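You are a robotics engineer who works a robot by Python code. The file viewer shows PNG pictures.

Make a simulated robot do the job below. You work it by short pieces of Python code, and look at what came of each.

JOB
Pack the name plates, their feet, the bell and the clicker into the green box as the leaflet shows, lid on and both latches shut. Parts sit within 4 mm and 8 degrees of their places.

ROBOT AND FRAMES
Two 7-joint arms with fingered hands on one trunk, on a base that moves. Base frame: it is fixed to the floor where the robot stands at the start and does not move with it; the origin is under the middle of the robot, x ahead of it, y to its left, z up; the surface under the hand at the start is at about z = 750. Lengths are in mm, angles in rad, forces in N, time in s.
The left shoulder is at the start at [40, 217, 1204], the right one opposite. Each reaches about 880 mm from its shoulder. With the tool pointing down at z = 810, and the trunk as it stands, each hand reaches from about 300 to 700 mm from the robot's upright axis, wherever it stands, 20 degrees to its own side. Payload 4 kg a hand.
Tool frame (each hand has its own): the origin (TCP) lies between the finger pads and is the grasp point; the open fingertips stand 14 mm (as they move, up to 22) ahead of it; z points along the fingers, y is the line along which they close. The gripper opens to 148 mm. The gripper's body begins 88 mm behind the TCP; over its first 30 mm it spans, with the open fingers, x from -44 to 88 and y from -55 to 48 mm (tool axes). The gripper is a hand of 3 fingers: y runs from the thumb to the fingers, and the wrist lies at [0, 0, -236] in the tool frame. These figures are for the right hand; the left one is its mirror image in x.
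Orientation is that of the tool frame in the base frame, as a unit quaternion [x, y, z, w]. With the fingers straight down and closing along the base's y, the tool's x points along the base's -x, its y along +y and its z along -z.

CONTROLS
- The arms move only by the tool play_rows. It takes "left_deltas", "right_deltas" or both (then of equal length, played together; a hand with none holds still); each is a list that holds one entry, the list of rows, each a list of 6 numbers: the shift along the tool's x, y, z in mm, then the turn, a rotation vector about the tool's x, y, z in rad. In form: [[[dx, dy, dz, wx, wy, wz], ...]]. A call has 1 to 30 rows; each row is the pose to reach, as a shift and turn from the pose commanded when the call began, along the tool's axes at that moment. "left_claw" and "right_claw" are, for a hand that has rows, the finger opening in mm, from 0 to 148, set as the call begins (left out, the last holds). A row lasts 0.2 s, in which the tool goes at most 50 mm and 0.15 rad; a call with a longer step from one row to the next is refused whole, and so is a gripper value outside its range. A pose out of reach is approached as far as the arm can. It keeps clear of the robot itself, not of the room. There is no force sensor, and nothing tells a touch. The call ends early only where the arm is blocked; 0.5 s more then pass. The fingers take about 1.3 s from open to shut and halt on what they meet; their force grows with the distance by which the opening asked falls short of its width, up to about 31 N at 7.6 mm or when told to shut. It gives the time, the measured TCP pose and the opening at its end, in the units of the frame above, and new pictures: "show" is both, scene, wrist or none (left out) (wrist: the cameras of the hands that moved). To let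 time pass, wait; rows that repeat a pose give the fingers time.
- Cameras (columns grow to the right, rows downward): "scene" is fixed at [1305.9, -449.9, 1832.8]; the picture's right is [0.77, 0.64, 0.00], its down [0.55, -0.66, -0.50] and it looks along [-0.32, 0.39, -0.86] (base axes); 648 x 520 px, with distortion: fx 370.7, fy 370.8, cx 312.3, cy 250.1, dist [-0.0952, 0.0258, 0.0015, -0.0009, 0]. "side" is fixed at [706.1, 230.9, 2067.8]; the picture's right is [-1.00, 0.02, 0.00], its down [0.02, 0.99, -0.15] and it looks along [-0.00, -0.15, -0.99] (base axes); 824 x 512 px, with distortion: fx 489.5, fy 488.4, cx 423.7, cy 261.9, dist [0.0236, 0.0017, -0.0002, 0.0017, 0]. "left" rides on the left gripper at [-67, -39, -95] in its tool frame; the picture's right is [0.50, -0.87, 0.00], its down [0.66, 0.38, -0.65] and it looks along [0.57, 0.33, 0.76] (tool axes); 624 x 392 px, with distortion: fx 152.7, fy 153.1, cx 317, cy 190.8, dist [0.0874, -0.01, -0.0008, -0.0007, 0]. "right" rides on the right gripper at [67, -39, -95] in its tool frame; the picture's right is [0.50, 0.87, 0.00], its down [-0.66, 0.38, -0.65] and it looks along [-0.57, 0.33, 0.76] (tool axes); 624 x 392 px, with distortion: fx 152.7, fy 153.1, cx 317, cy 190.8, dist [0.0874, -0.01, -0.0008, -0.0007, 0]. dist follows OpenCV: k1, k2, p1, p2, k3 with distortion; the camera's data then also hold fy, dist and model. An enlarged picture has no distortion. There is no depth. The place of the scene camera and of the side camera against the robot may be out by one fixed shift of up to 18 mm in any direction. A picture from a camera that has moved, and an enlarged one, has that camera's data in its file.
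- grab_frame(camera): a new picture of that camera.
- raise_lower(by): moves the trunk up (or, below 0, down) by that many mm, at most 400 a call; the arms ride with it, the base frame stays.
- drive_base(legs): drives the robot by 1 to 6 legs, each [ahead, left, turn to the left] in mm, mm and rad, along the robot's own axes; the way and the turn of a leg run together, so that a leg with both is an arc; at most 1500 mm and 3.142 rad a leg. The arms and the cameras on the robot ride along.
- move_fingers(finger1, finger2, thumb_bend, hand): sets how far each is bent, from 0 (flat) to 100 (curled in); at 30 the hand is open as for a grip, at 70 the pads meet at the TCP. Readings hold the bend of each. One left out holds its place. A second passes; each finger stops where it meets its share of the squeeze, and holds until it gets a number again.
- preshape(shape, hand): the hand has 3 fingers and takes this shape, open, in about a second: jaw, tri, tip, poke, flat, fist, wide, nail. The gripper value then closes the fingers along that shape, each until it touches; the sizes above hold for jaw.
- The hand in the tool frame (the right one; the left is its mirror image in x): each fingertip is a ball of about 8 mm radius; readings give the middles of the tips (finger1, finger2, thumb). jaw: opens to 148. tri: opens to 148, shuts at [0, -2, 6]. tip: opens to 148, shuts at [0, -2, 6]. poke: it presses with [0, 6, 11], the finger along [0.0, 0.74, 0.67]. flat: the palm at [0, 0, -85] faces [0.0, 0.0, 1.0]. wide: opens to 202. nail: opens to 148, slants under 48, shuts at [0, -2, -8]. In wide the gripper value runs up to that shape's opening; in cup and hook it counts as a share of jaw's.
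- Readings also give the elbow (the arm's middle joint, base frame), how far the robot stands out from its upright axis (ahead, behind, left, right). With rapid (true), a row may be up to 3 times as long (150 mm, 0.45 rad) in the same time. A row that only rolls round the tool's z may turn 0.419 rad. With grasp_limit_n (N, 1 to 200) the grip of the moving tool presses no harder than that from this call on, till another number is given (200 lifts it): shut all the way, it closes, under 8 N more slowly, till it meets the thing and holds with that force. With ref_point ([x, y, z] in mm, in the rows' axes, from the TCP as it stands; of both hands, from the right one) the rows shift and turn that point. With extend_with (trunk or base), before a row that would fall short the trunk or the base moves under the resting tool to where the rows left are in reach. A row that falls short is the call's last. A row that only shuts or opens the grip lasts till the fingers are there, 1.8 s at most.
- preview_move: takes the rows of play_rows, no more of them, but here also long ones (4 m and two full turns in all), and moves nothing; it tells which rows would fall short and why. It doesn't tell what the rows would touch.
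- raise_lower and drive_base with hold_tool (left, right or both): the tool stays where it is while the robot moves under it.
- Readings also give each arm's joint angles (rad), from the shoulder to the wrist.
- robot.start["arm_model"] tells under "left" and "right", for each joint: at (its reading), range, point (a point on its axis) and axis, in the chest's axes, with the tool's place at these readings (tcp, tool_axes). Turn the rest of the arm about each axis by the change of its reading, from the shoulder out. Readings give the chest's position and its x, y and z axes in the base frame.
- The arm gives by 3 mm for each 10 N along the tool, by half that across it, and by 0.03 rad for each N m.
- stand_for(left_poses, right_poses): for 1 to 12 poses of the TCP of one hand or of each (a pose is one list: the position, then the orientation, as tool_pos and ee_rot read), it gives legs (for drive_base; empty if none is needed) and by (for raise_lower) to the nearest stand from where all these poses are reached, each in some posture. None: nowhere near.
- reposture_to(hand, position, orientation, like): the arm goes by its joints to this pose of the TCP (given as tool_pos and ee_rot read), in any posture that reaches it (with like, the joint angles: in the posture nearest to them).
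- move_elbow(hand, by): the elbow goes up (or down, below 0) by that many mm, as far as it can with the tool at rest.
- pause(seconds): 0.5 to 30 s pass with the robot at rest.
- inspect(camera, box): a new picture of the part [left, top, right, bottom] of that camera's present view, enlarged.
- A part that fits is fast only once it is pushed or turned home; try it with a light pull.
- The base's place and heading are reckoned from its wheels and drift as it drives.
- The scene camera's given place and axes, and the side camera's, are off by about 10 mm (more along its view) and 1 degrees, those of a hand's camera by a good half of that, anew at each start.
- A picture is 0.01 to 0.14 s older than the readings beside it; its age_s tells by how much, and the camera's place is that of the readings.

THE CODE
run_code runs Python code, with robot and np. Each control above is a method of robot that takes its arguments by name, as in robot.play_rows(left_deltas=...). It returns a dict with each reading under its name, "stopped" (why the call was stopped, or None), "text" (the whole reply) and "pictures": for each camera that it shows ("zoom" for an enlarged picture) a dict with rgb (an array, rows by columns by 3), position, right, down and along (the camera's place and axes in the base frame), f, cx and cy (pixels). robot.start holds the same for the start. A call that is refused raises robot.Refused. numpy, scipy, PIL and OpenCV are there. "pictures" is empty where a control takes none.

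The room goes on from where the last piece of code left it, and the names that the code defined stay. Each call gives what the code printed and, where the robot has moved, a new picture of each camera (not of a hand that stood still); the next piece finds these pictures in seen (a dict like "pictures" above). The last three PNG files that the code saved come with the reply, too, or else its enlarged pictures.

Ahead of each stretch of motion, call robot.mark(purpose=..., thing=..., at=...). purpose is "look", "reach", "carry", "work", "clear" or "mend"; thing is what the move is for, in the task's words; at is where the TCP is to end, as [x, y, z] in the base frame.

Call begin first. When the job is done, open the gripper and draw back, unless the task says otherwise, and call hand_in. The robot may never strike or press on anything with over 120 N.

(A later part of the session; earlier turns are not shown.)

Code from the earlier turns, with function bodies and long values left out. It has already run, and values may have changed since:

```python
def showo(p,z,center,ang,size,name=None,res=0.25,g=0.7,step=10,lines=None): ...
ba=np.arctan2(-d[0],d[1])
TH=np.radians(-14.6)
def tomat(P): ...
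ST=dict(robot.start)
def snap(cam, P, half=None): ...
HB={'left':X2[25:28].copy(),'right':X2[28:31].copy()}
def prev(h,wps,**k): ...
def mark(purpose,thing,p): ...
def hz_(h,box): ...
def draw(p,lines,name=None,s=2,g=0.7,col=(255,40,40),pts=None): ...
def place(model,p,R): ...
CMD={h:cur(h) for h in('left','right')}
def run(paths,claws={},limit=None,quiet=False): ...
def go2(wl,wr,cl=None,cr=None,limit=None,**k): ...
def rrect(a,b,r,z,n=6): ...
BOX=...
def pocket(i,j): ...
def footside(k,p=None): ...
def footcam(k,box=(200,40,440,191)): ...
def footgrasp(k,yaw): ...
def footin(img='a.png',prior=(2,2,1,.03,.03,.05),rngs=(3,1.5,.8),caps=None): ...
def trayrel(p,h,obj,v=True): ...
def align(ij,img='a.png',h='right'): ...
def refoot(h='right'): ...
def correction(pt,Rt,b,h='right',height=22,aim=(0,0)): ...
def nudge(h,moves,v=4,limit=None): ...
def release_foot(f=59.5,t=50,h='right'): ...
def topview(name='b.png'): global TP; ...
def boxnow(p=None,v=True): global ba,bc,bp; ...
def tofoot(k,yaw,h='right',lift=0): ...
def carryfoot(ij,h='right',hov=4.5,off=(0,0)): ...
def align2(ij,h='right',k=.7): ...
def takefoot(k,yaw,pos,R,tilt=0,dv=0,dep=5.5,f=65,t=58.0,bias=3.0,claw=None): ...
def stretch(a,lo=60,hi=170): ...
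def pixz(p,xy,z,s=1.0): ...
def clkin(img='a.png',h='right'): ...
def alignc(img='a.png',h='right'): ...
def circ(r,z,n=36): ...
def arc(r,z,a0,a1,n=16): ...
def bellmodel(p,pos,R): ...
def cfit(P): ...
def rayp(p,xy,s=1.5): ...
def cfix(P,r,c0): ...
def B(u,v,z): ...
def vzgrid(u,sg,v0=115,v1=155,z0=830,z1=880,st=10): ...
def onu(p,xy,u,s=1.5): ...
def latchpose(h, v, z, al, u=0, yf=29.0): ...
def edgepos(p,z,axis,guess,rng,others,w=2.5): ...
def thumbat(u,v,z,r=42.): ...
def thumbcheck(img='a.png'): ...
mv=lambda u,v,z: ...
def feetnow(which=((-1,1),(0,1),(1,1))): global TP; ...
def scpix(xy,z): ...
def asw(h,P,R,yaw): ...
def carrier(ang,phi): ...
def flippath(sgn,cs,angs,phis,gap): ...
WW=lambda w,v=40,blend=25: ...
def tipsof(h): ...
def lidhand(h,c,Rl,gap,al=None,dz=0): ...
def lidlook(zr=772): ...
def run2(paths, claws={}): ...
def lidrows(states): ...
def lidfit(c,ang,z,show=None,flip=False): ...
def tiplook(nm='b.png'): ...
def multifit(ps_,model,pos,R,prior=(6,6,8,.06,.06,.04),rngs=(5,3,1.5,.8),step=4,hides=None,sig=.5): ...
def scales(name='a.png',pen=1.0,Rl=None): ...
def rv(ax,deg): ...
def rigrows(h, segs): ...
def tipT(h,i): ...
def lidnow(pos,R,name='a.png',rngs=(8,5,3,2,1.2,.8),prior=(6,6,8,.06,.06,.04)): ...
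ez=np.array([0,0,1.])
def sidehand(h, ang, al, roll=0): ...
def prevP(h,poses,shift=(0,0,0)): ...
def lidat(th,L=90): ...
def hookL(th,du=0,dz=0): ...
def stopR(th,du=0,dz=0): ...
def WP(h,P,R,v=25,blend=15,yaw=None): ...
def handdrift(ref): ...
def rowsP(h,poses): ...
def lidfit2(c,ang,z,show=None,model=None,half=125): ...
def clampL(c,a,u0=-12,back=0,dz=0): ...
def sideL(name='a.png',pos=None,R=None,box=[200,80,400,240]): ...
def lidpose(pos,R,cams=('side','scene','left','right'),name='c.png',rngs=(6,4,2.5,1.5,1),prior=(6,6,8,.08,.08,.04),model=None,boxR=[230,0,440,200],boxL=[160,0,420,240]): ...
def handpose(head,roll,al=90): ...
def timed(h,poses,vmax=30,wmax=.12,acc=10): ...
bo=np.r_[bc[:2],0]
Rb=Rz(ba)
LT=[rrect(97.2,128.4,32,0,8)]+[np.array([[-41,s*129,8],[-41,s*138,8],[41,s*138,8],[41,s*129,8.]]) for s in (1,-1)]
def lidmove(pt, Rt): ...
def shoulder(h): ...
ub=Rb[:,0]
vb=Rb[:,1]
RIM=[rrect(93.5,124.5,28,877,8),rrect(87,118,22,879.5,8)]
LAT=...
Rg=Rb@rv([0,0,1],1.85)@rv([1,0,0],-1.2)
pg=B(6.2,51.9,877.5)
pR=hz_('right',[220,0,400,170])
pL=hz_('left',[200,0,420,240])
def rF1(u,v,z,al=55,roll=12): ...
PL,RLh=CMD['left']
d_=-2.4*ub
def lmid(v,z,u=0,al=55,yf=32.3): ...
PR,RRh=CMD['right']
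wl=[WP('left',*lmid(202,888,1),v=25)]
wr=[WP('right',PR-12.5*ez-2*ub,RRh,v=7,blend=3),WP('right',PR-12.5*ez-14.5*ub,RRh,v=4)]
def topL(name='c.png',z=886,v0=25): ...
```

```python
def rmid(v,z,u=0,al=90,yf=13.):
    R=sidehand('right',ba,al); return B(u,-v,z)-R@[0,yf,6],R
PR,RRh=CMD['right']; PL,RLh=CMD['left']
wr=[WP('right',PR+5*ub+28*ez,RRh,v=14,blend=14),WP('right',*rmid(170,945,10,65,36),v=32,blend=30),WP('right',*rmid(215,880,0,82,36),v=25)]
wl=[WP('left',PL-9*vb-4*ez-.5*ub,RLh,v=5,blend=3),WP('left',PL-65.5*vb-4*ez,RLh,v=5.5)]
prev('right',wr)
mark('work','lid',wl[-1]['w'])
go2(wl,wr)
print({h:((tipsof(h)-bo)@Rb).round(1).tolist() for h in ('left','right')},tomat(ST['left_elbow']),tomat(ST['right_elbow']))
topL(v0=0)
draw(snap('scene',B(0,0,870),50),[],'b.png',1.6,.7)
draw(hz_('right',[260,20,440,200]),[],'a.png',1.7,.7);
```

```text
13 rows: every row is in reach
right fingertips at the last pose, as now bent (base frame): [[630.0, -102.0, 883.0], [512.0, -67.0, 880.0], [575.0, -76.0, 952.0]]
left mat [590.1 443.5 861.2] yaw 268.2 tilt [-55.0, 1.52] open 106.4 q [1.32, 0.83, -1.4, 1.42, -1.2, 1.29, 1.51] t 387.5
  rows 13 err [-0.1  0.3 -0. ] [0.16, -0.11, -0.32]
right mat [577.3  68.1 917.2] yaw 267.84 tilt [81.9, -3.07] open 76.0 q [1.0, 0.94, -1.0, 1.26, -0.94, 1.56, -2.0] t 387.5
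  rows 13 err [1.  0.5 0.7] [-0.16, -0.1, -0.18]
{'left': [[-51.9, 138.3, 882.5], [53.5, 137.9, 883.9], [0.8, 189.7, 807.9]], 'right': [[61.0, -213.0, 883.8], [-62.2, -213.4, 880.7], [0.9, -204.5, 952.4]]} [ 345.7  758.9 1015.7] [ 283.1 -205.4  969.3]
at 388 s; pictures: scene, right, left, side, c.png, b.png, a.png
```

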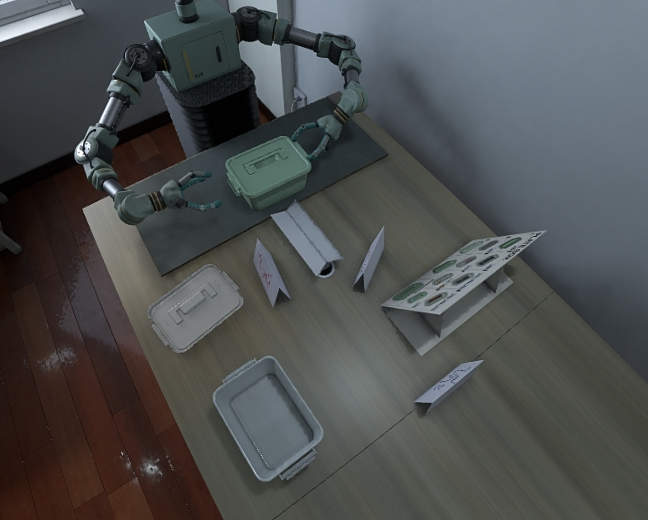

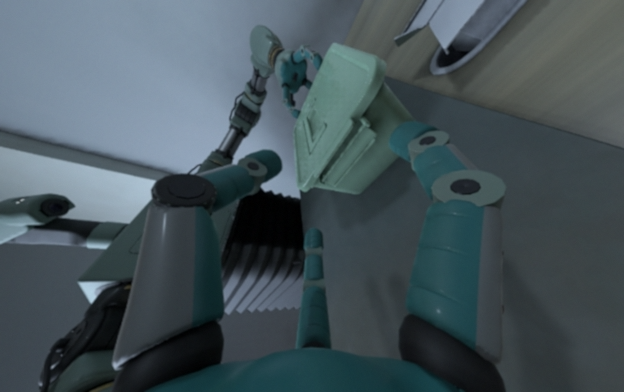

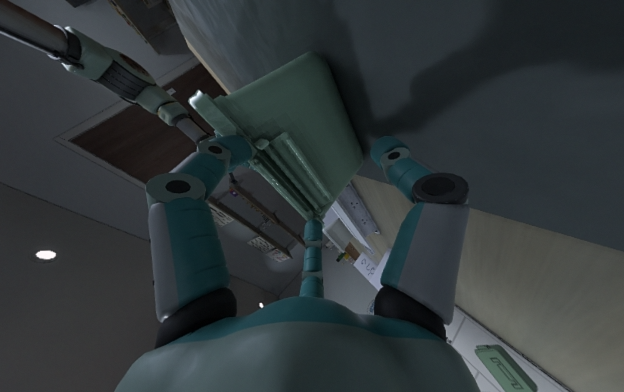

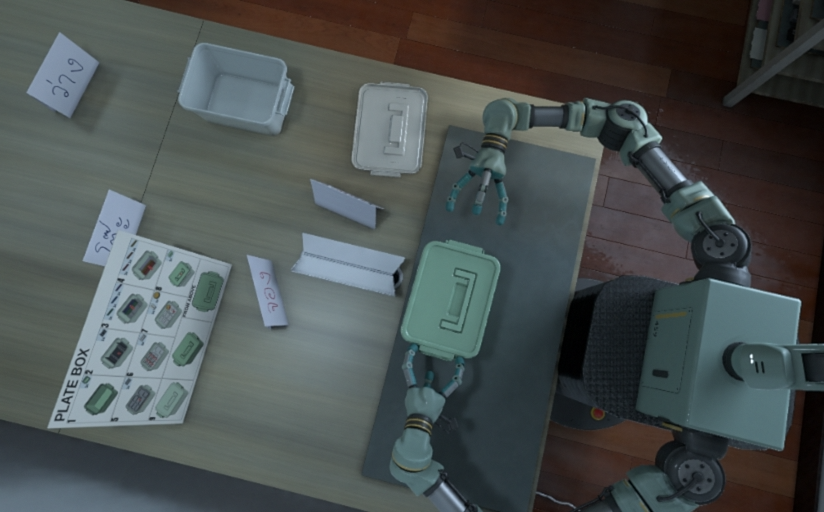

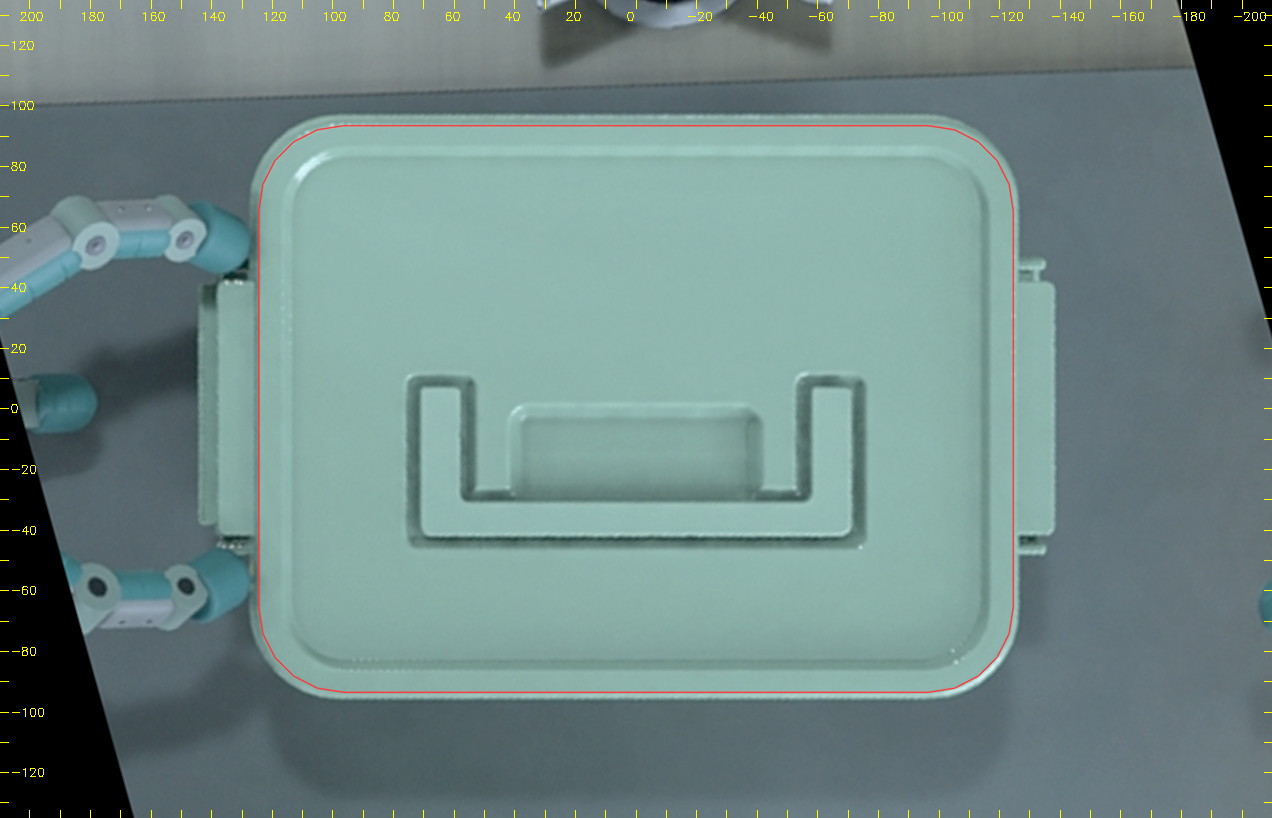

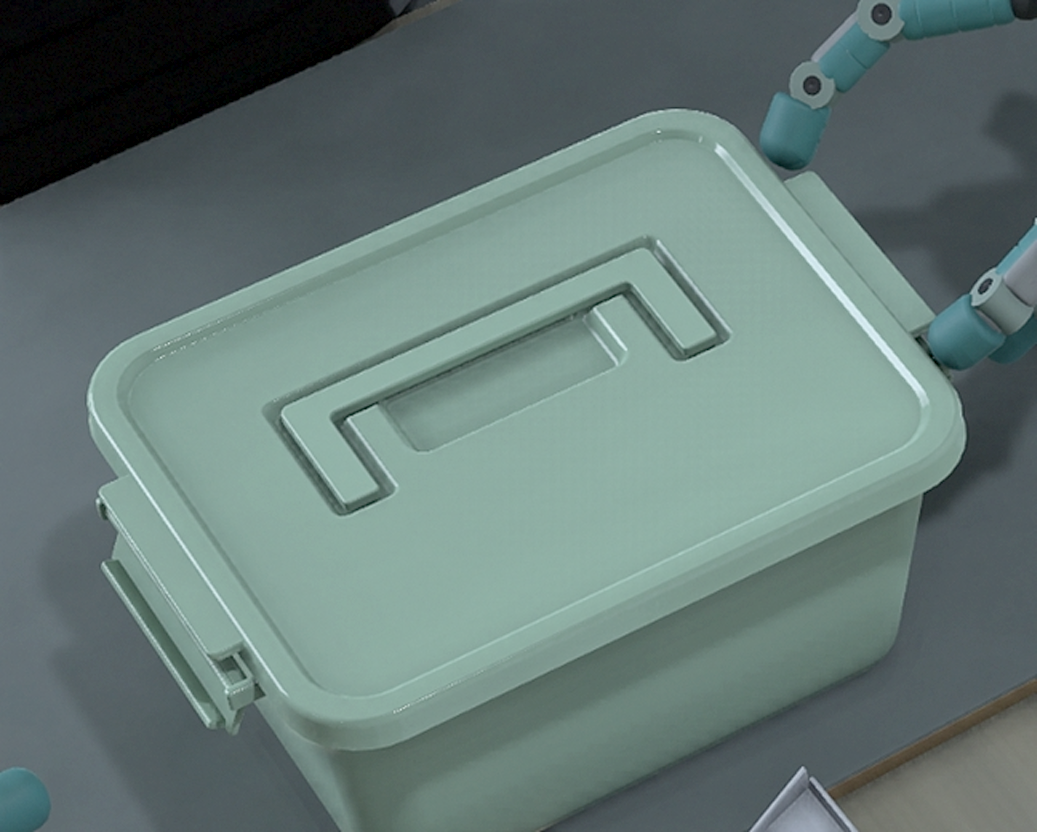

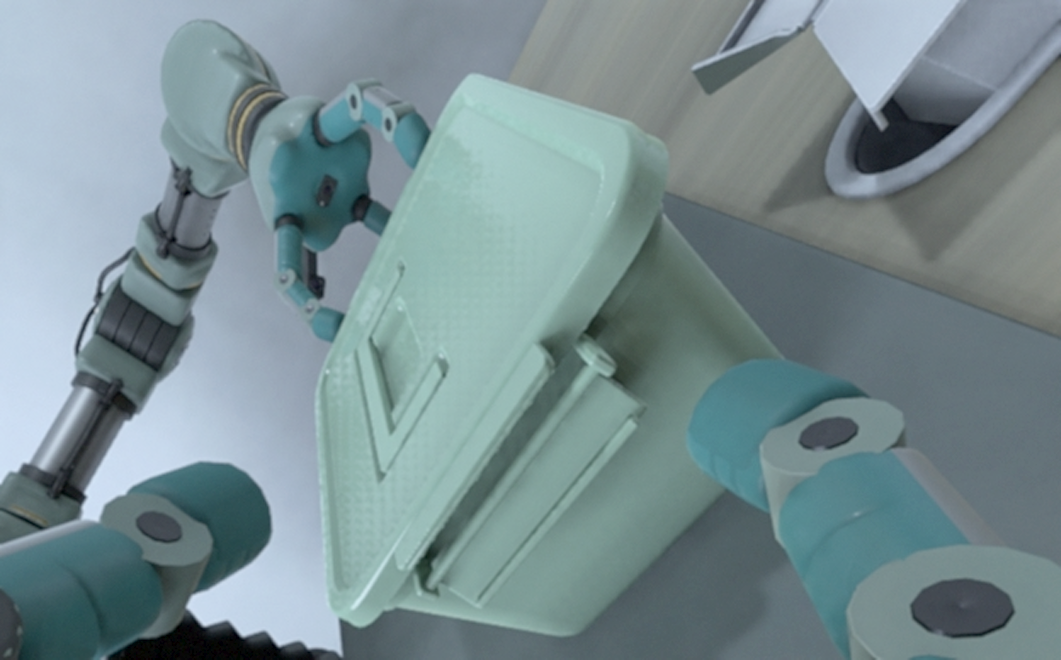

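```python
print(BOX if not isinstance(BOX,list) else [np.round([L[:,0].max(),L[:,1].max(),L[:,2].mean()],1).tolist() for L in BOX])
def latchm(s,th=0):
    def rot(v,z):
        a=np.radians(th); dv,dz=v-135.5,z-866
        return 135.5+dv*np.cos(a)-dz*np.sin(a),866+dv*np.sin(a)+dz*np.cos(a)
    out=[]
    for w,(v,z) in ((44.5,(137.7,843.5)),(40.5,(145,848)),(29,(132,842))):
        v,z=rot(v,z); out.append(np.array([[-w,s*v,z],[w,s*v,z]]))
    for q in (1,-1): out.append(np.array([[q*44.5,s*v,z] for v,z in (rot(129,862),rot(137.7,843.5))]))
    out.append(np.array([[-50,s*135.5,866],[50,s*135.5,866.]]))
    return out
LS=place(LT,B(0,0,870),Rb)
pL=hz_('left',[180,50,380,230]); draw(pL,[],'a.png',2,.45)
draw(pL,place(latchm(1)+[rrect(97.2,128.4,32,870,8)],bo,Rb),'b.png',2,.45)
pR=hz_('right',[300,80,400,190]); draw(pR,place(latchm(-1)+[rrect(97.2,128.4,32,870,8)],bo,Rb),'c.png',2,.7);
```

```text
[[93.5, 124.5, 116.0], [88.0, 119.0, 120.5], [73.5, 105.5, 5.0], [49.5, 138.0, 111.3], [49.5, -124.0, 111.3], [-46.0, 138.0, 111.3], [-46.0, -124.0, 111.3]]
at 388 s; pictures: a.png, b.png, c.png
```

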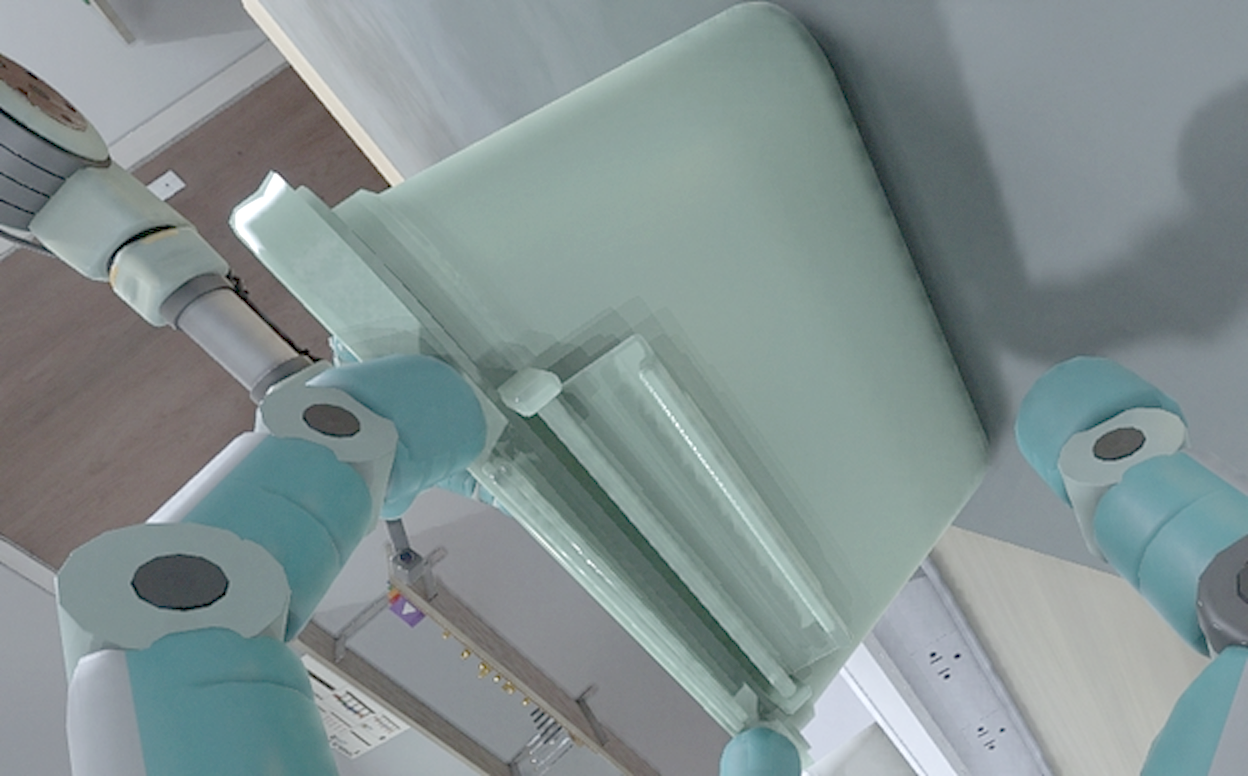

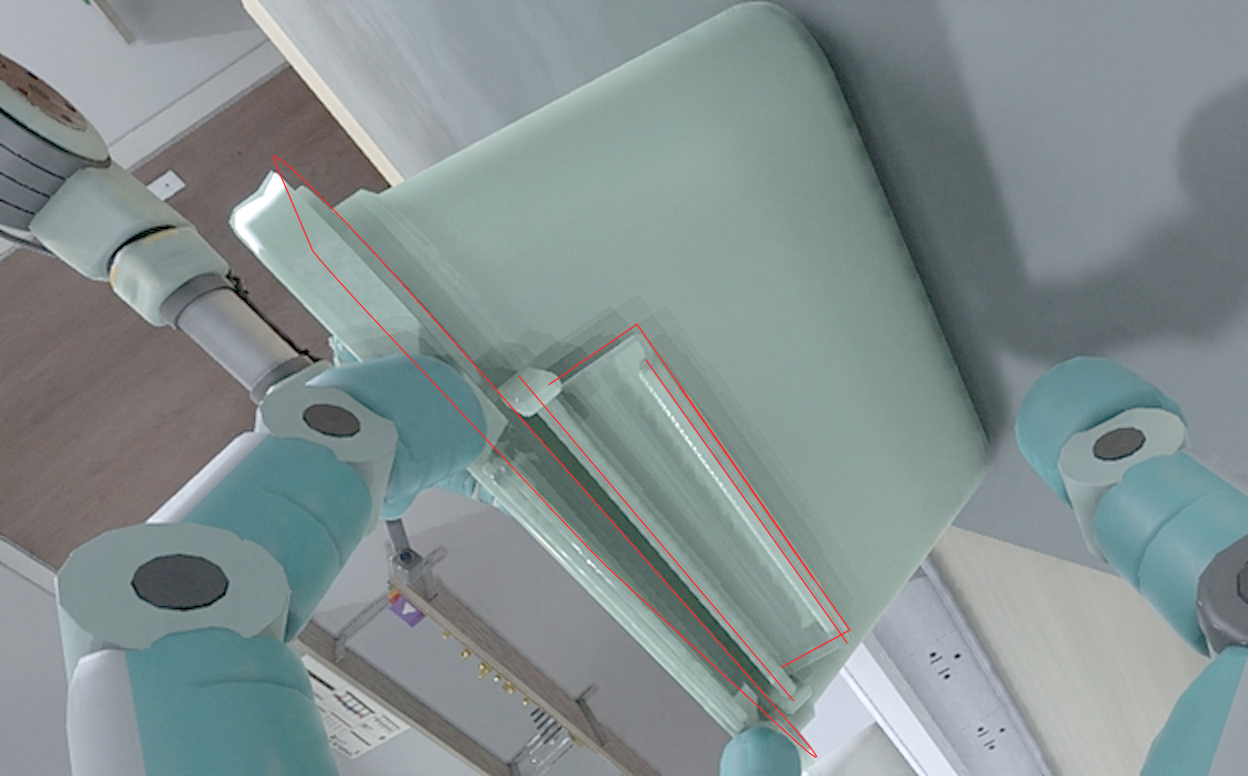

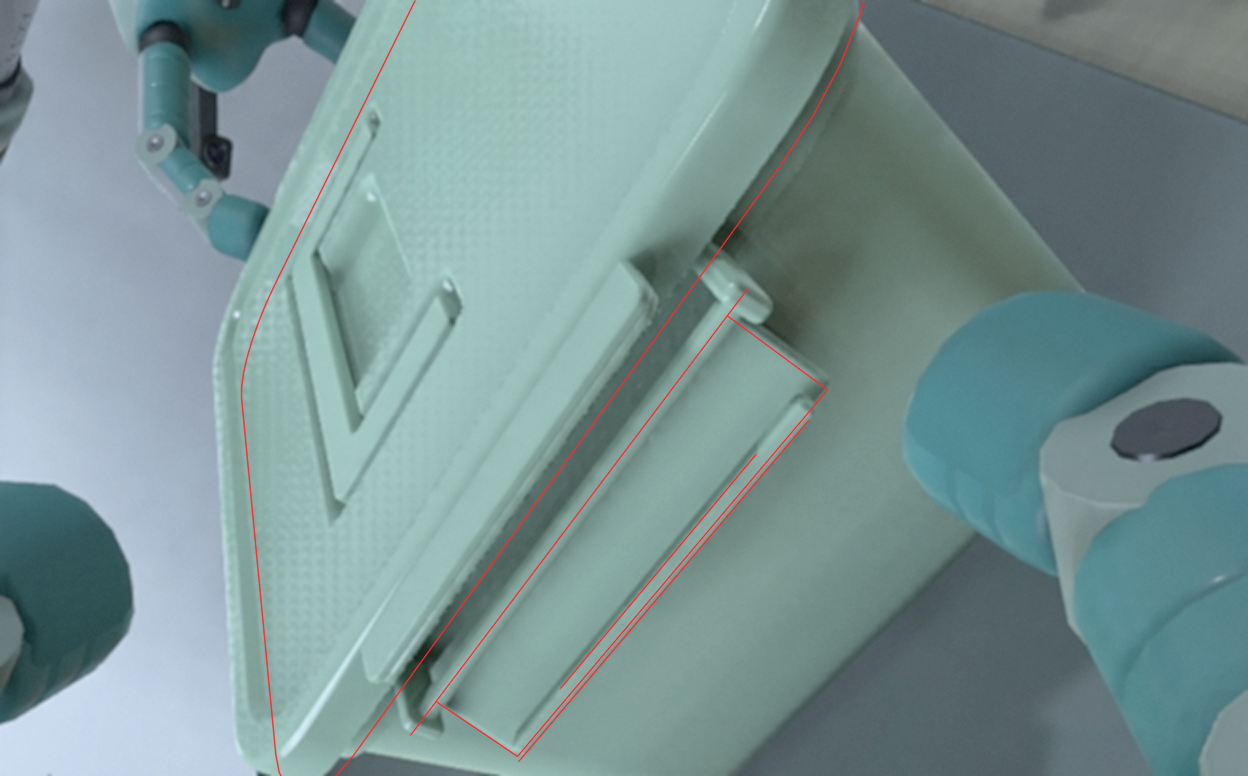

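```python
bh=np.degrees(ba-TH)
def lth(v,z,u=0,al=98,r=45.):
    R=handpose(bh,180,al); return B(u,v,z+1.3)-R@[0,-r,6],R
def rfg(v,z,u=0,al=96,r=45.): return rmid(v,z,u,al,r/2)
PL,RLh=CMD['left']
mark('clear','lid',PL+26*vb+4*ez)
go2([WP('left',PL+26*vb+4*ez,rv(ub,-5)@RLh,v=16)],[WP('right',*rmid(205,866,0,85,30),v=14)],cr=70)
wl=[WP('left',*lth(175,826),v=24,blend=15),WP('left',*lth(152,829),v=12)]
wr=[WP('right',*rfg(180,830),v=14,blend=15),WP('right',*rfg(152,829),v=10)]
prev('left',wl+[WP('left',*lth(125,838)),WP('left',*lth(147,880))]); prev('right',wr+[WP('right',*rfg(125,838)),WP('right',*rfg(147,880))])
mark('reach','latches',wl[-1]['w'])
go2(wl,wr,cl=70)
def tb(): print({h:((tipsof(h)-bo)@Rb).round(1).tolist() for h in ('left','right')})
tb(); print(tomat(ST['left_elbow']),tomat(ST['right_elbow']))
def latchlook(thl=0,thr=0,ov=True,bl=[220,40,420,220],br=[230,70,430,250]):
    for h,bx,s,th,nm,g in (('left',bl,1,thl,'a.png',.45),('right',br,-1,thr,'b.png',.6)):
        p=hz_(h,bx); draw(p,place(latchm(s,th),bo,Rb) if ov else [],nm,1.8,g,pts=tipsof(h))
    draw(snap('scene',B(0,-140,860),24),[],'c.png',1.4,.7,pts=tipsof('right'))
latchlook()
```

```text
left mat [590.5 468.5 865.8] yaw 267.81 tilt [-59.76, 2.07] open 107.5 q [1.27, 0.86, -1.36, 1.35, -1.12, 1.37, 1.35] t 389.4
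  rows 3 err [-0.6 -0.8  0.6] [-0.28, 0.25, 0.07]
right mat [576.   73.6 895.2] yaw 267.62 tilt [84.74, -3.23] open 70.4 q [0.94, 0.91, -0.98, 1.23, -0.91, 1.56, -2.07] t 389.4
  rows 3 err [-0.5 -1.5 -1.2] [-0.37, -0.26, -0.2]
14 rows: every row is in reach
left fingertips at the last pose, as now bent (base frame): [[630.0, 287.0, 956.0], [732.0, 256.0, 956.0], [677.0, 259.0, 865.0]]
10 rows: every row is in reach
right fingertips at the last pose, as now bent (base frame): [[627.0, -31.0, 881.0], [556.0, -9.0, 881.0], [590.0, -27.0, 946.0]]
left mat [589.8 447.  872.7] yaw 268.29 tilt [-97.68, 3.2] open 69.5 q [0.94, 0.71, -1.12, 1.06, -0.71, 1.62, 0.83] t 392.1
  rows 11 err [ 0.2 -0.4 -1.3] [0.29, 0.2, -0.29]
right mat [579.4 123.3 850.1] yaw 268.2 tilt [96.04, -3.28] open 70.3 q [0.8, 0.74, -0.93, 1.11, -0.83, 1.59, -2.26] t 392.1
  rows 11 err [ 1.2  0.2 -0.7] [0.2, 0.11, 0.05]
{'left': [[-36.3, 160.9, 894.9], [37.8, 161.1, 895.8], [-0.0, 152.3, 830.6]], 'right': [[38.2, -151.5, 828.8], [-37.0, -151.7, 827.7], [1.1, -158.4, 893.8]]}
[332.4 726.5 915.6] [ 293.5 -154.   891.6]
at 392 s; pictures: scene, right, left, side, a.png, b.png, c.png
```

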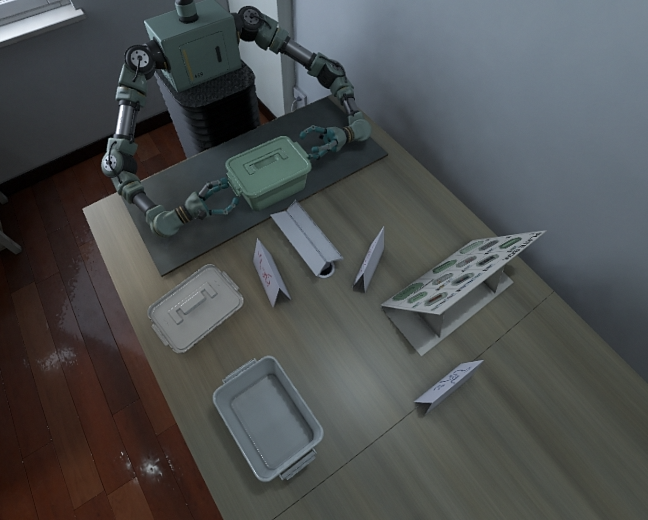

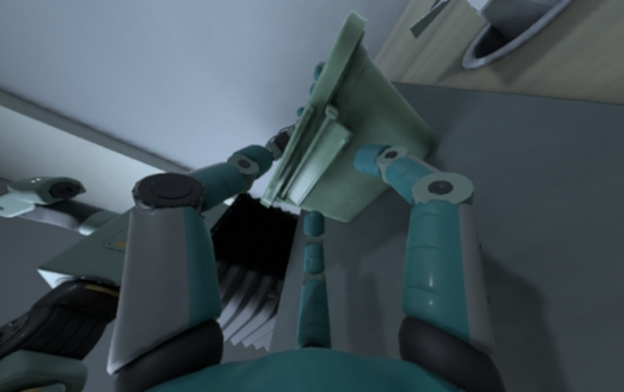

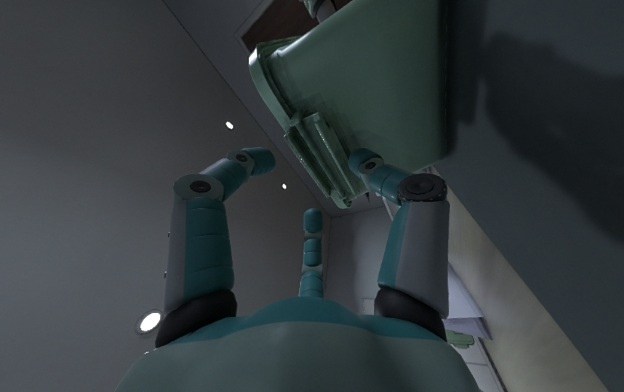

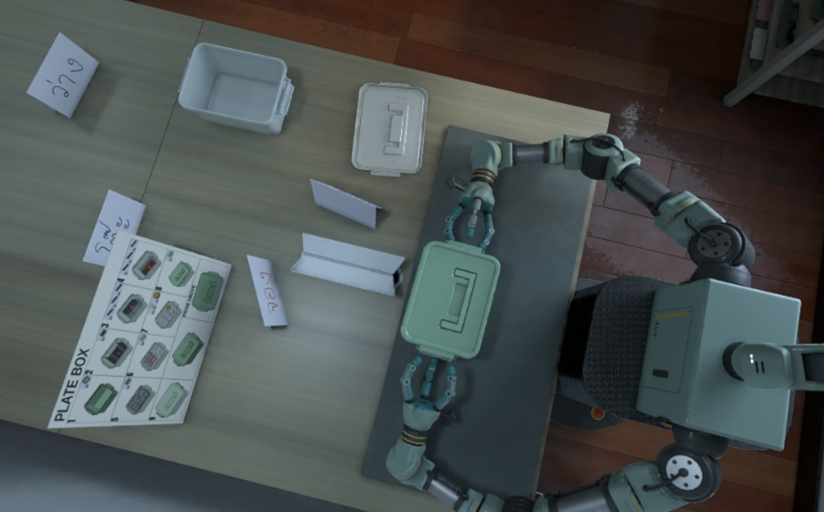

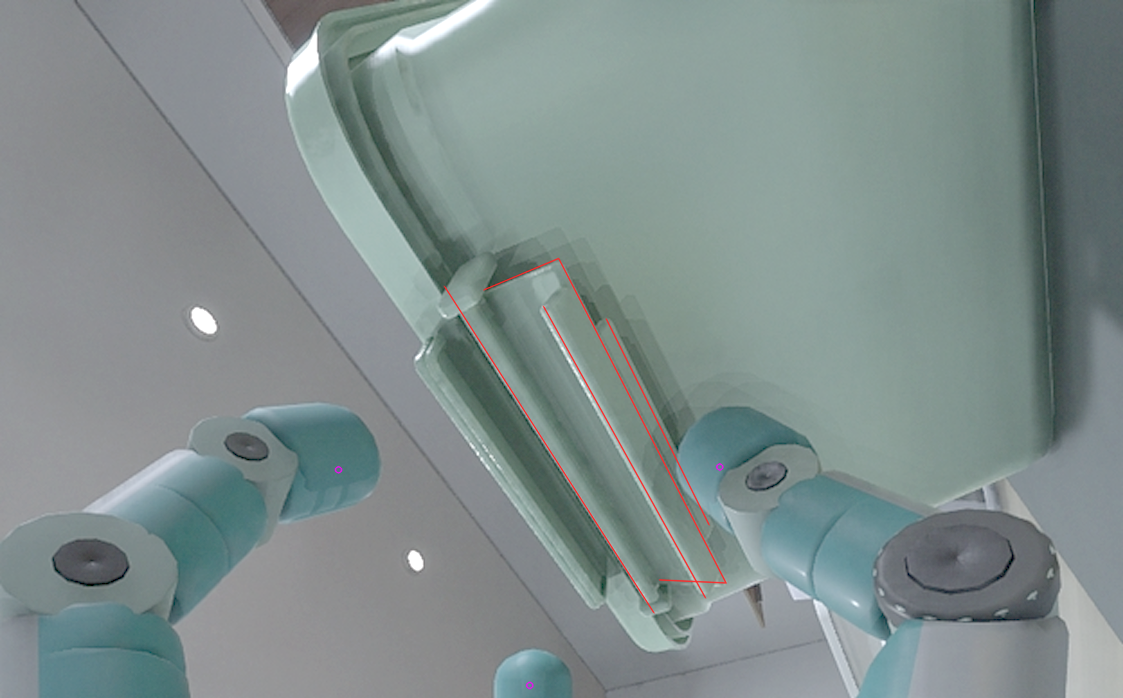

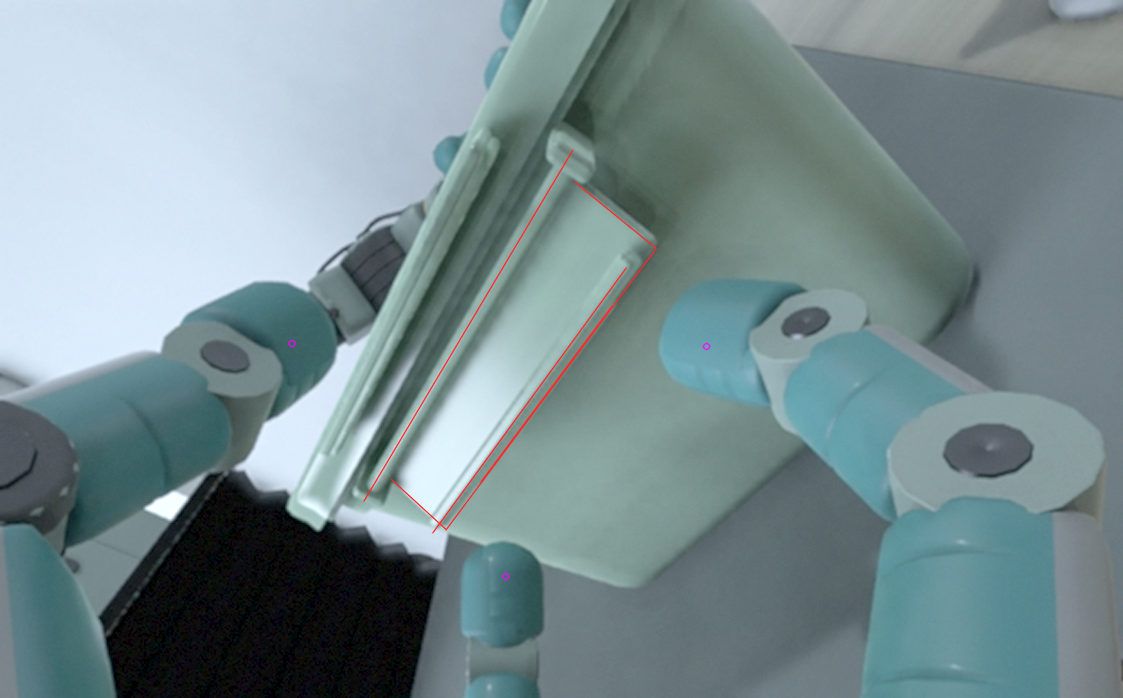

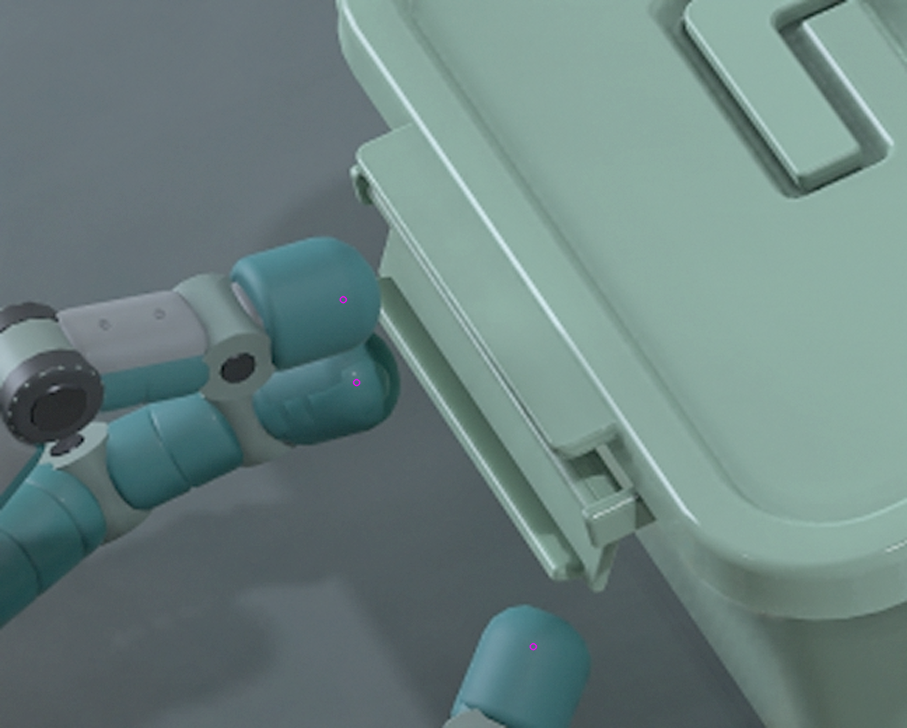

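```python
def arc(r,a): return 135.5+r*np.sin(np.radians(a)),866-r*np.cos(np.radians(a))
AS=(35,50,65,80,93,102,105)
SL=[(147,830),(139,830.3),(131,830.5),(126.5,831.5),(125.5,835),(126,837),(130,838.3),(135,839.5),(139.5,841.7),(143.5,845)]+[arc(21.5,a) for a in AS]
SR=[(147,829.3),(139,829.6),(131,830),(127,831.5),(126,835),(126.3,837.4),(130,839),(135,841.3),(139.8,843.8),(144,847)]+[arc(20.3,a) for a in AS]
pl=rowsP('left',[lth(v,z,r=47) for v,z in SL]); pr=rowsP('right',[rfg(v,z,u=-.5,r=45.3) for v,z in SR])
mark('work','latches',pl[-1])
run({'left':pl,'right':pr},{'left':76,'right':73.5})
tb(); latchlook(135,130,bl=[250,90,450,270],br=[230,100,430,280])
```

```text
left mat [591.  451.7 917.9] yaw 267.89 tilt [-97.88, 3.39] open 75.0 q [0.98, 0.76, -1.09, 1.15, -0.68, 1.56, 0.94] t 395.9
  rows 17 err [ 1.2 -0.3 -0.6] [-0.1, 0.05, -0.05]
right mat [578.  119.9 894.1] yaw 268.2 tilt [96.04, -3.28] open 74.0 q [0.83, 0.79, -0.89, 1.23, -0.8, 1.51, -2.14] t 395.9
  rows 17 err [ 0.3 -0.1  0.9] [0.2, 0.11, 0.05]
{'left': [[-38.2, 166.1, 940.7], [39.5, 165.7, 941.9], [1.5, 156.6, 872.9]], 'right': [[38.4, -155.3, 873.2], [-39.2, -155.1, 872.6], [-0.6, -162.3, 939.3]]}
at 396 s; pictures: scene, right, left, side, a.png, b.png, c.png
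```

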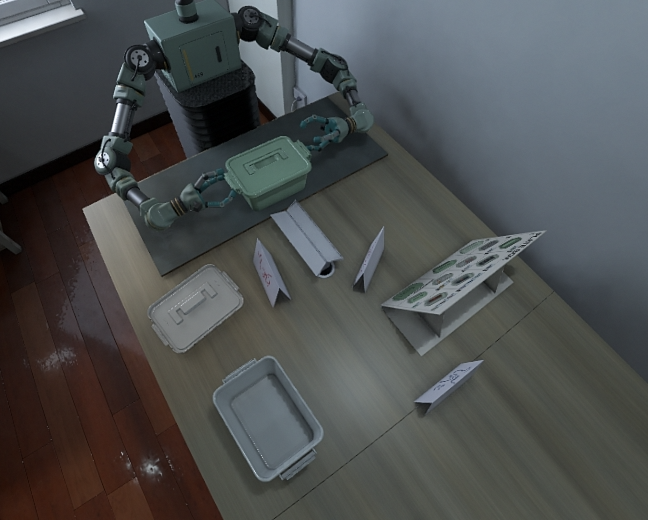

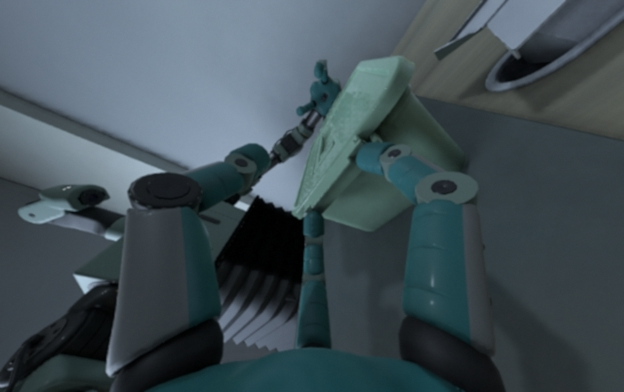

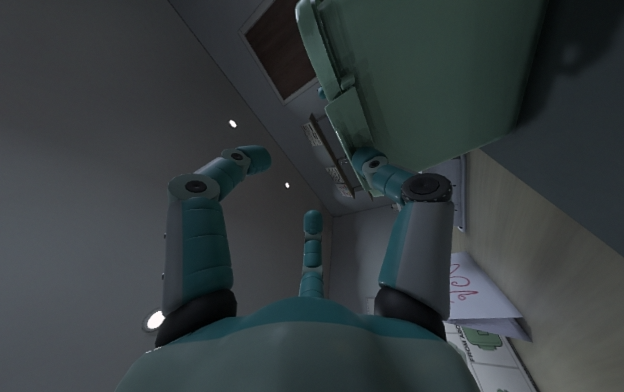

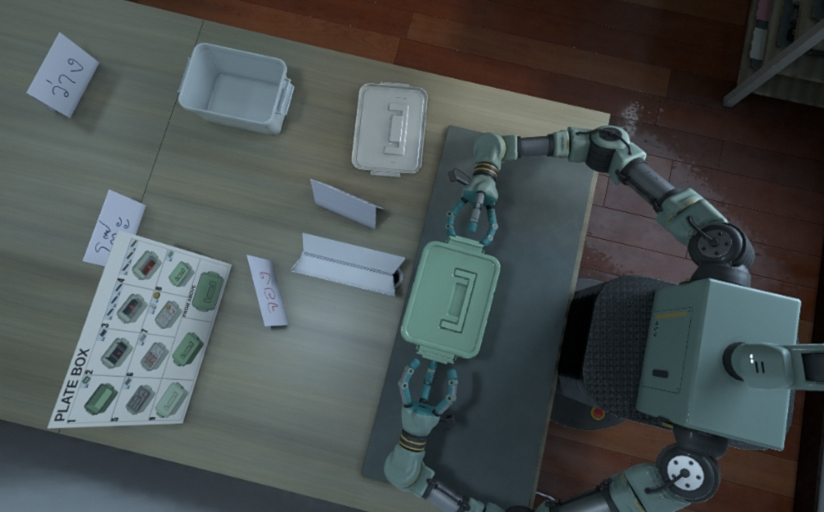

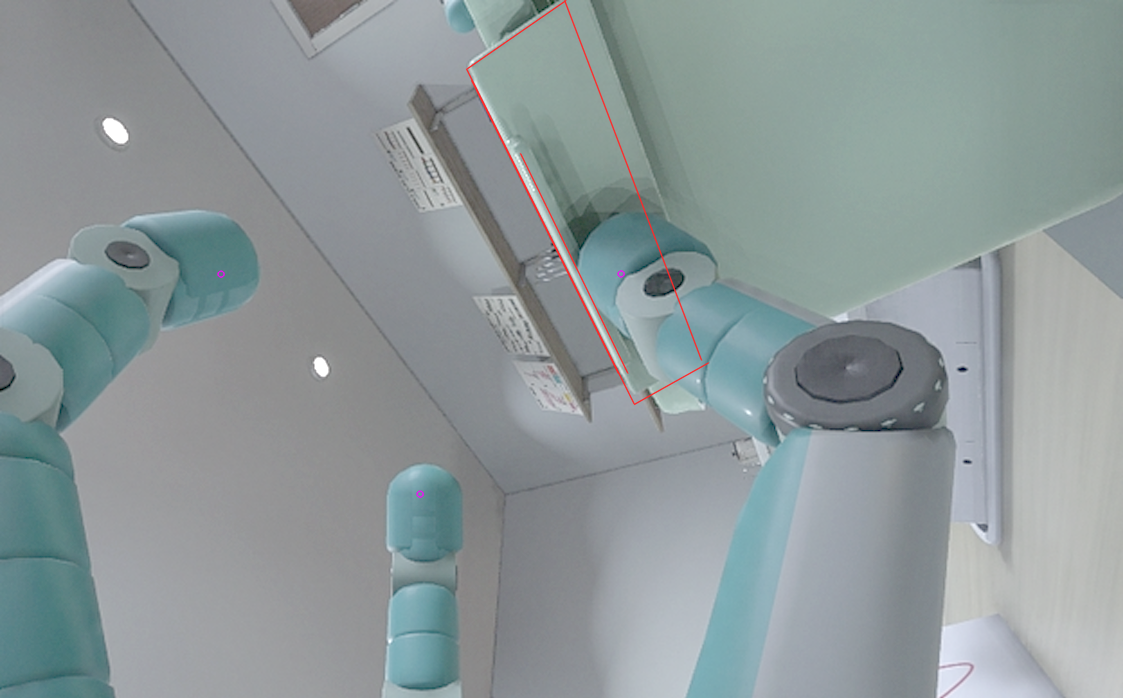

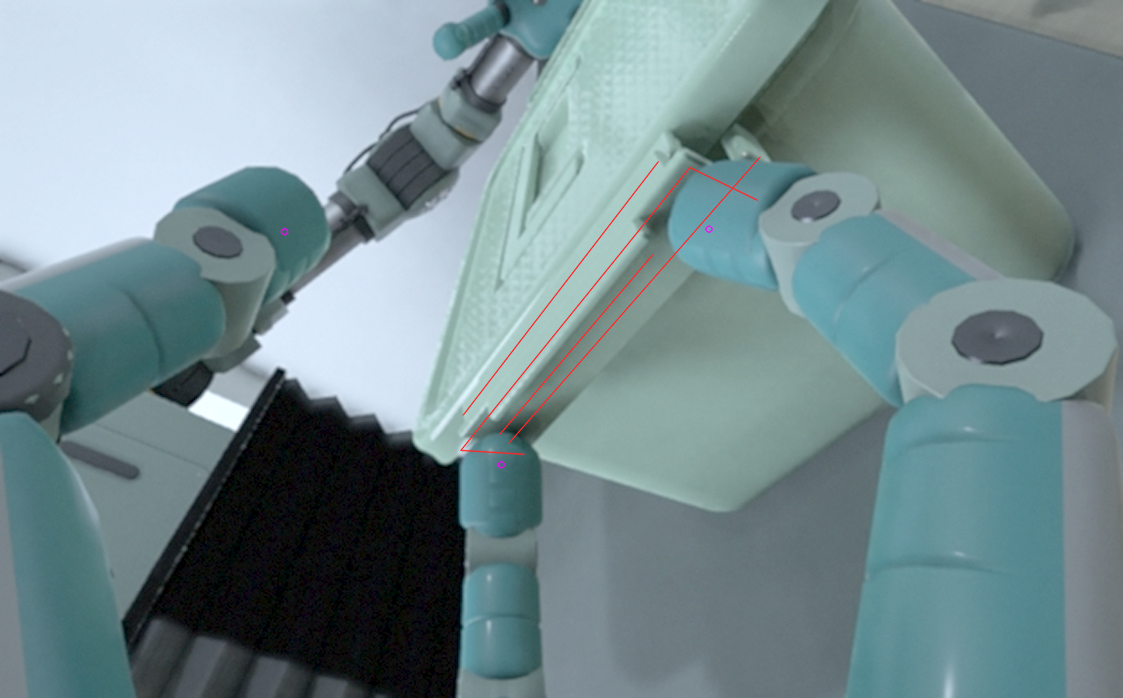

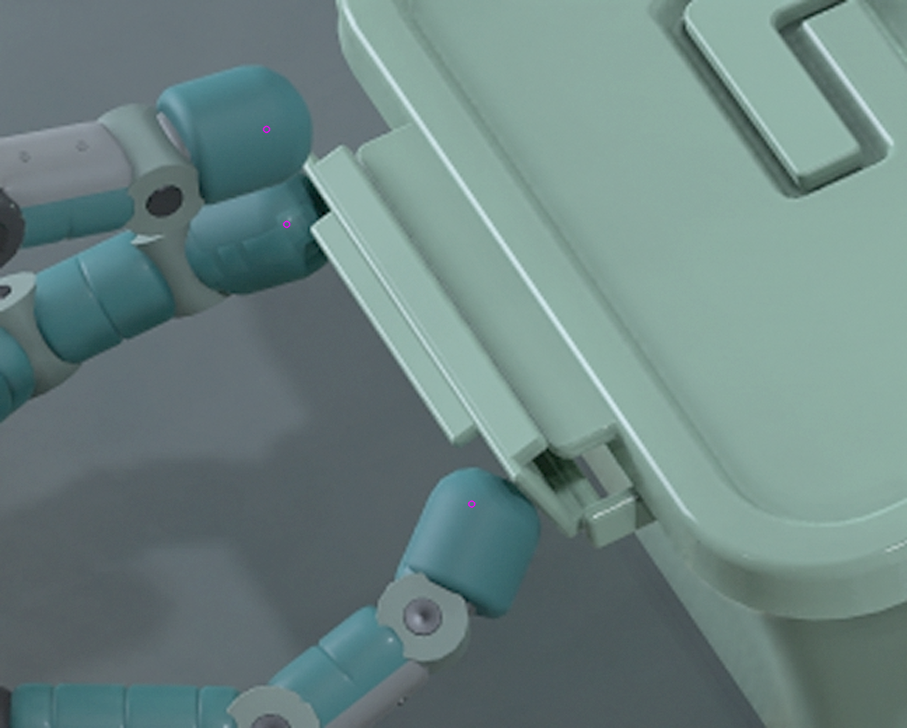

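```python
SL=[(155.3,874.5),(153.5,877.3),(151.5,879.2),(149.5,880),(149,880)]
SR=[(154.3,874),(152.6,876.6),(150.6,878.6),(148.6,879.6),(148.2,879.6)]
pl=rowsP('left',[lth(v,z,r=47) for v,z in SL]); pr=rowsP('right',[rfg(v,z,u=-.5,r=45.3) for v,z in SR])
mark('work','latches',pl[-1])
run2({'left':pl,'right':pr})
tb(); print(ST['left_fingertips'],ST['right_fingertips']); latchlook(160,160,bl=[250,60,450,240],br=[230,90,430,270])
```

```text
left tcp [589.5 446.4 924.7] err [ 0.   1.7 -2.3] [ 0.6 -0.   0.2] tips [[-39.4, 22.3, 5.5], [38.3, 23.3, 6.1]]
right tcp [578.5 124.4 901.6] err [ 0.6 -2.5  0.1] [-0.2  0.4 -0. ] tips [[39.2, 23.3, 5.4], [-38.9, 24.0, 6.4]]
{'left': [[-39.4, 160.5, 947.6], [38.3, 160.3, 948.7], [-0.2, 151.5, 878.7]], 'right': [[39.3, -151.3, 878.7], [-38.8, -150.2, 878.6], [0.2, -157.6, 946.8]]}
[[-39.4, 22.3, 5.5], [38.3, 23.3, 6.1], [-0.2, -47.2, 5.7]] [[39.2, 23.3, 5.4], [-38.9, 24.0, 6.4], [-0.3, -44.8, 6.0]]
at 398 s; pictures: scene, right, left, side, a.png, b.png, c.png
```

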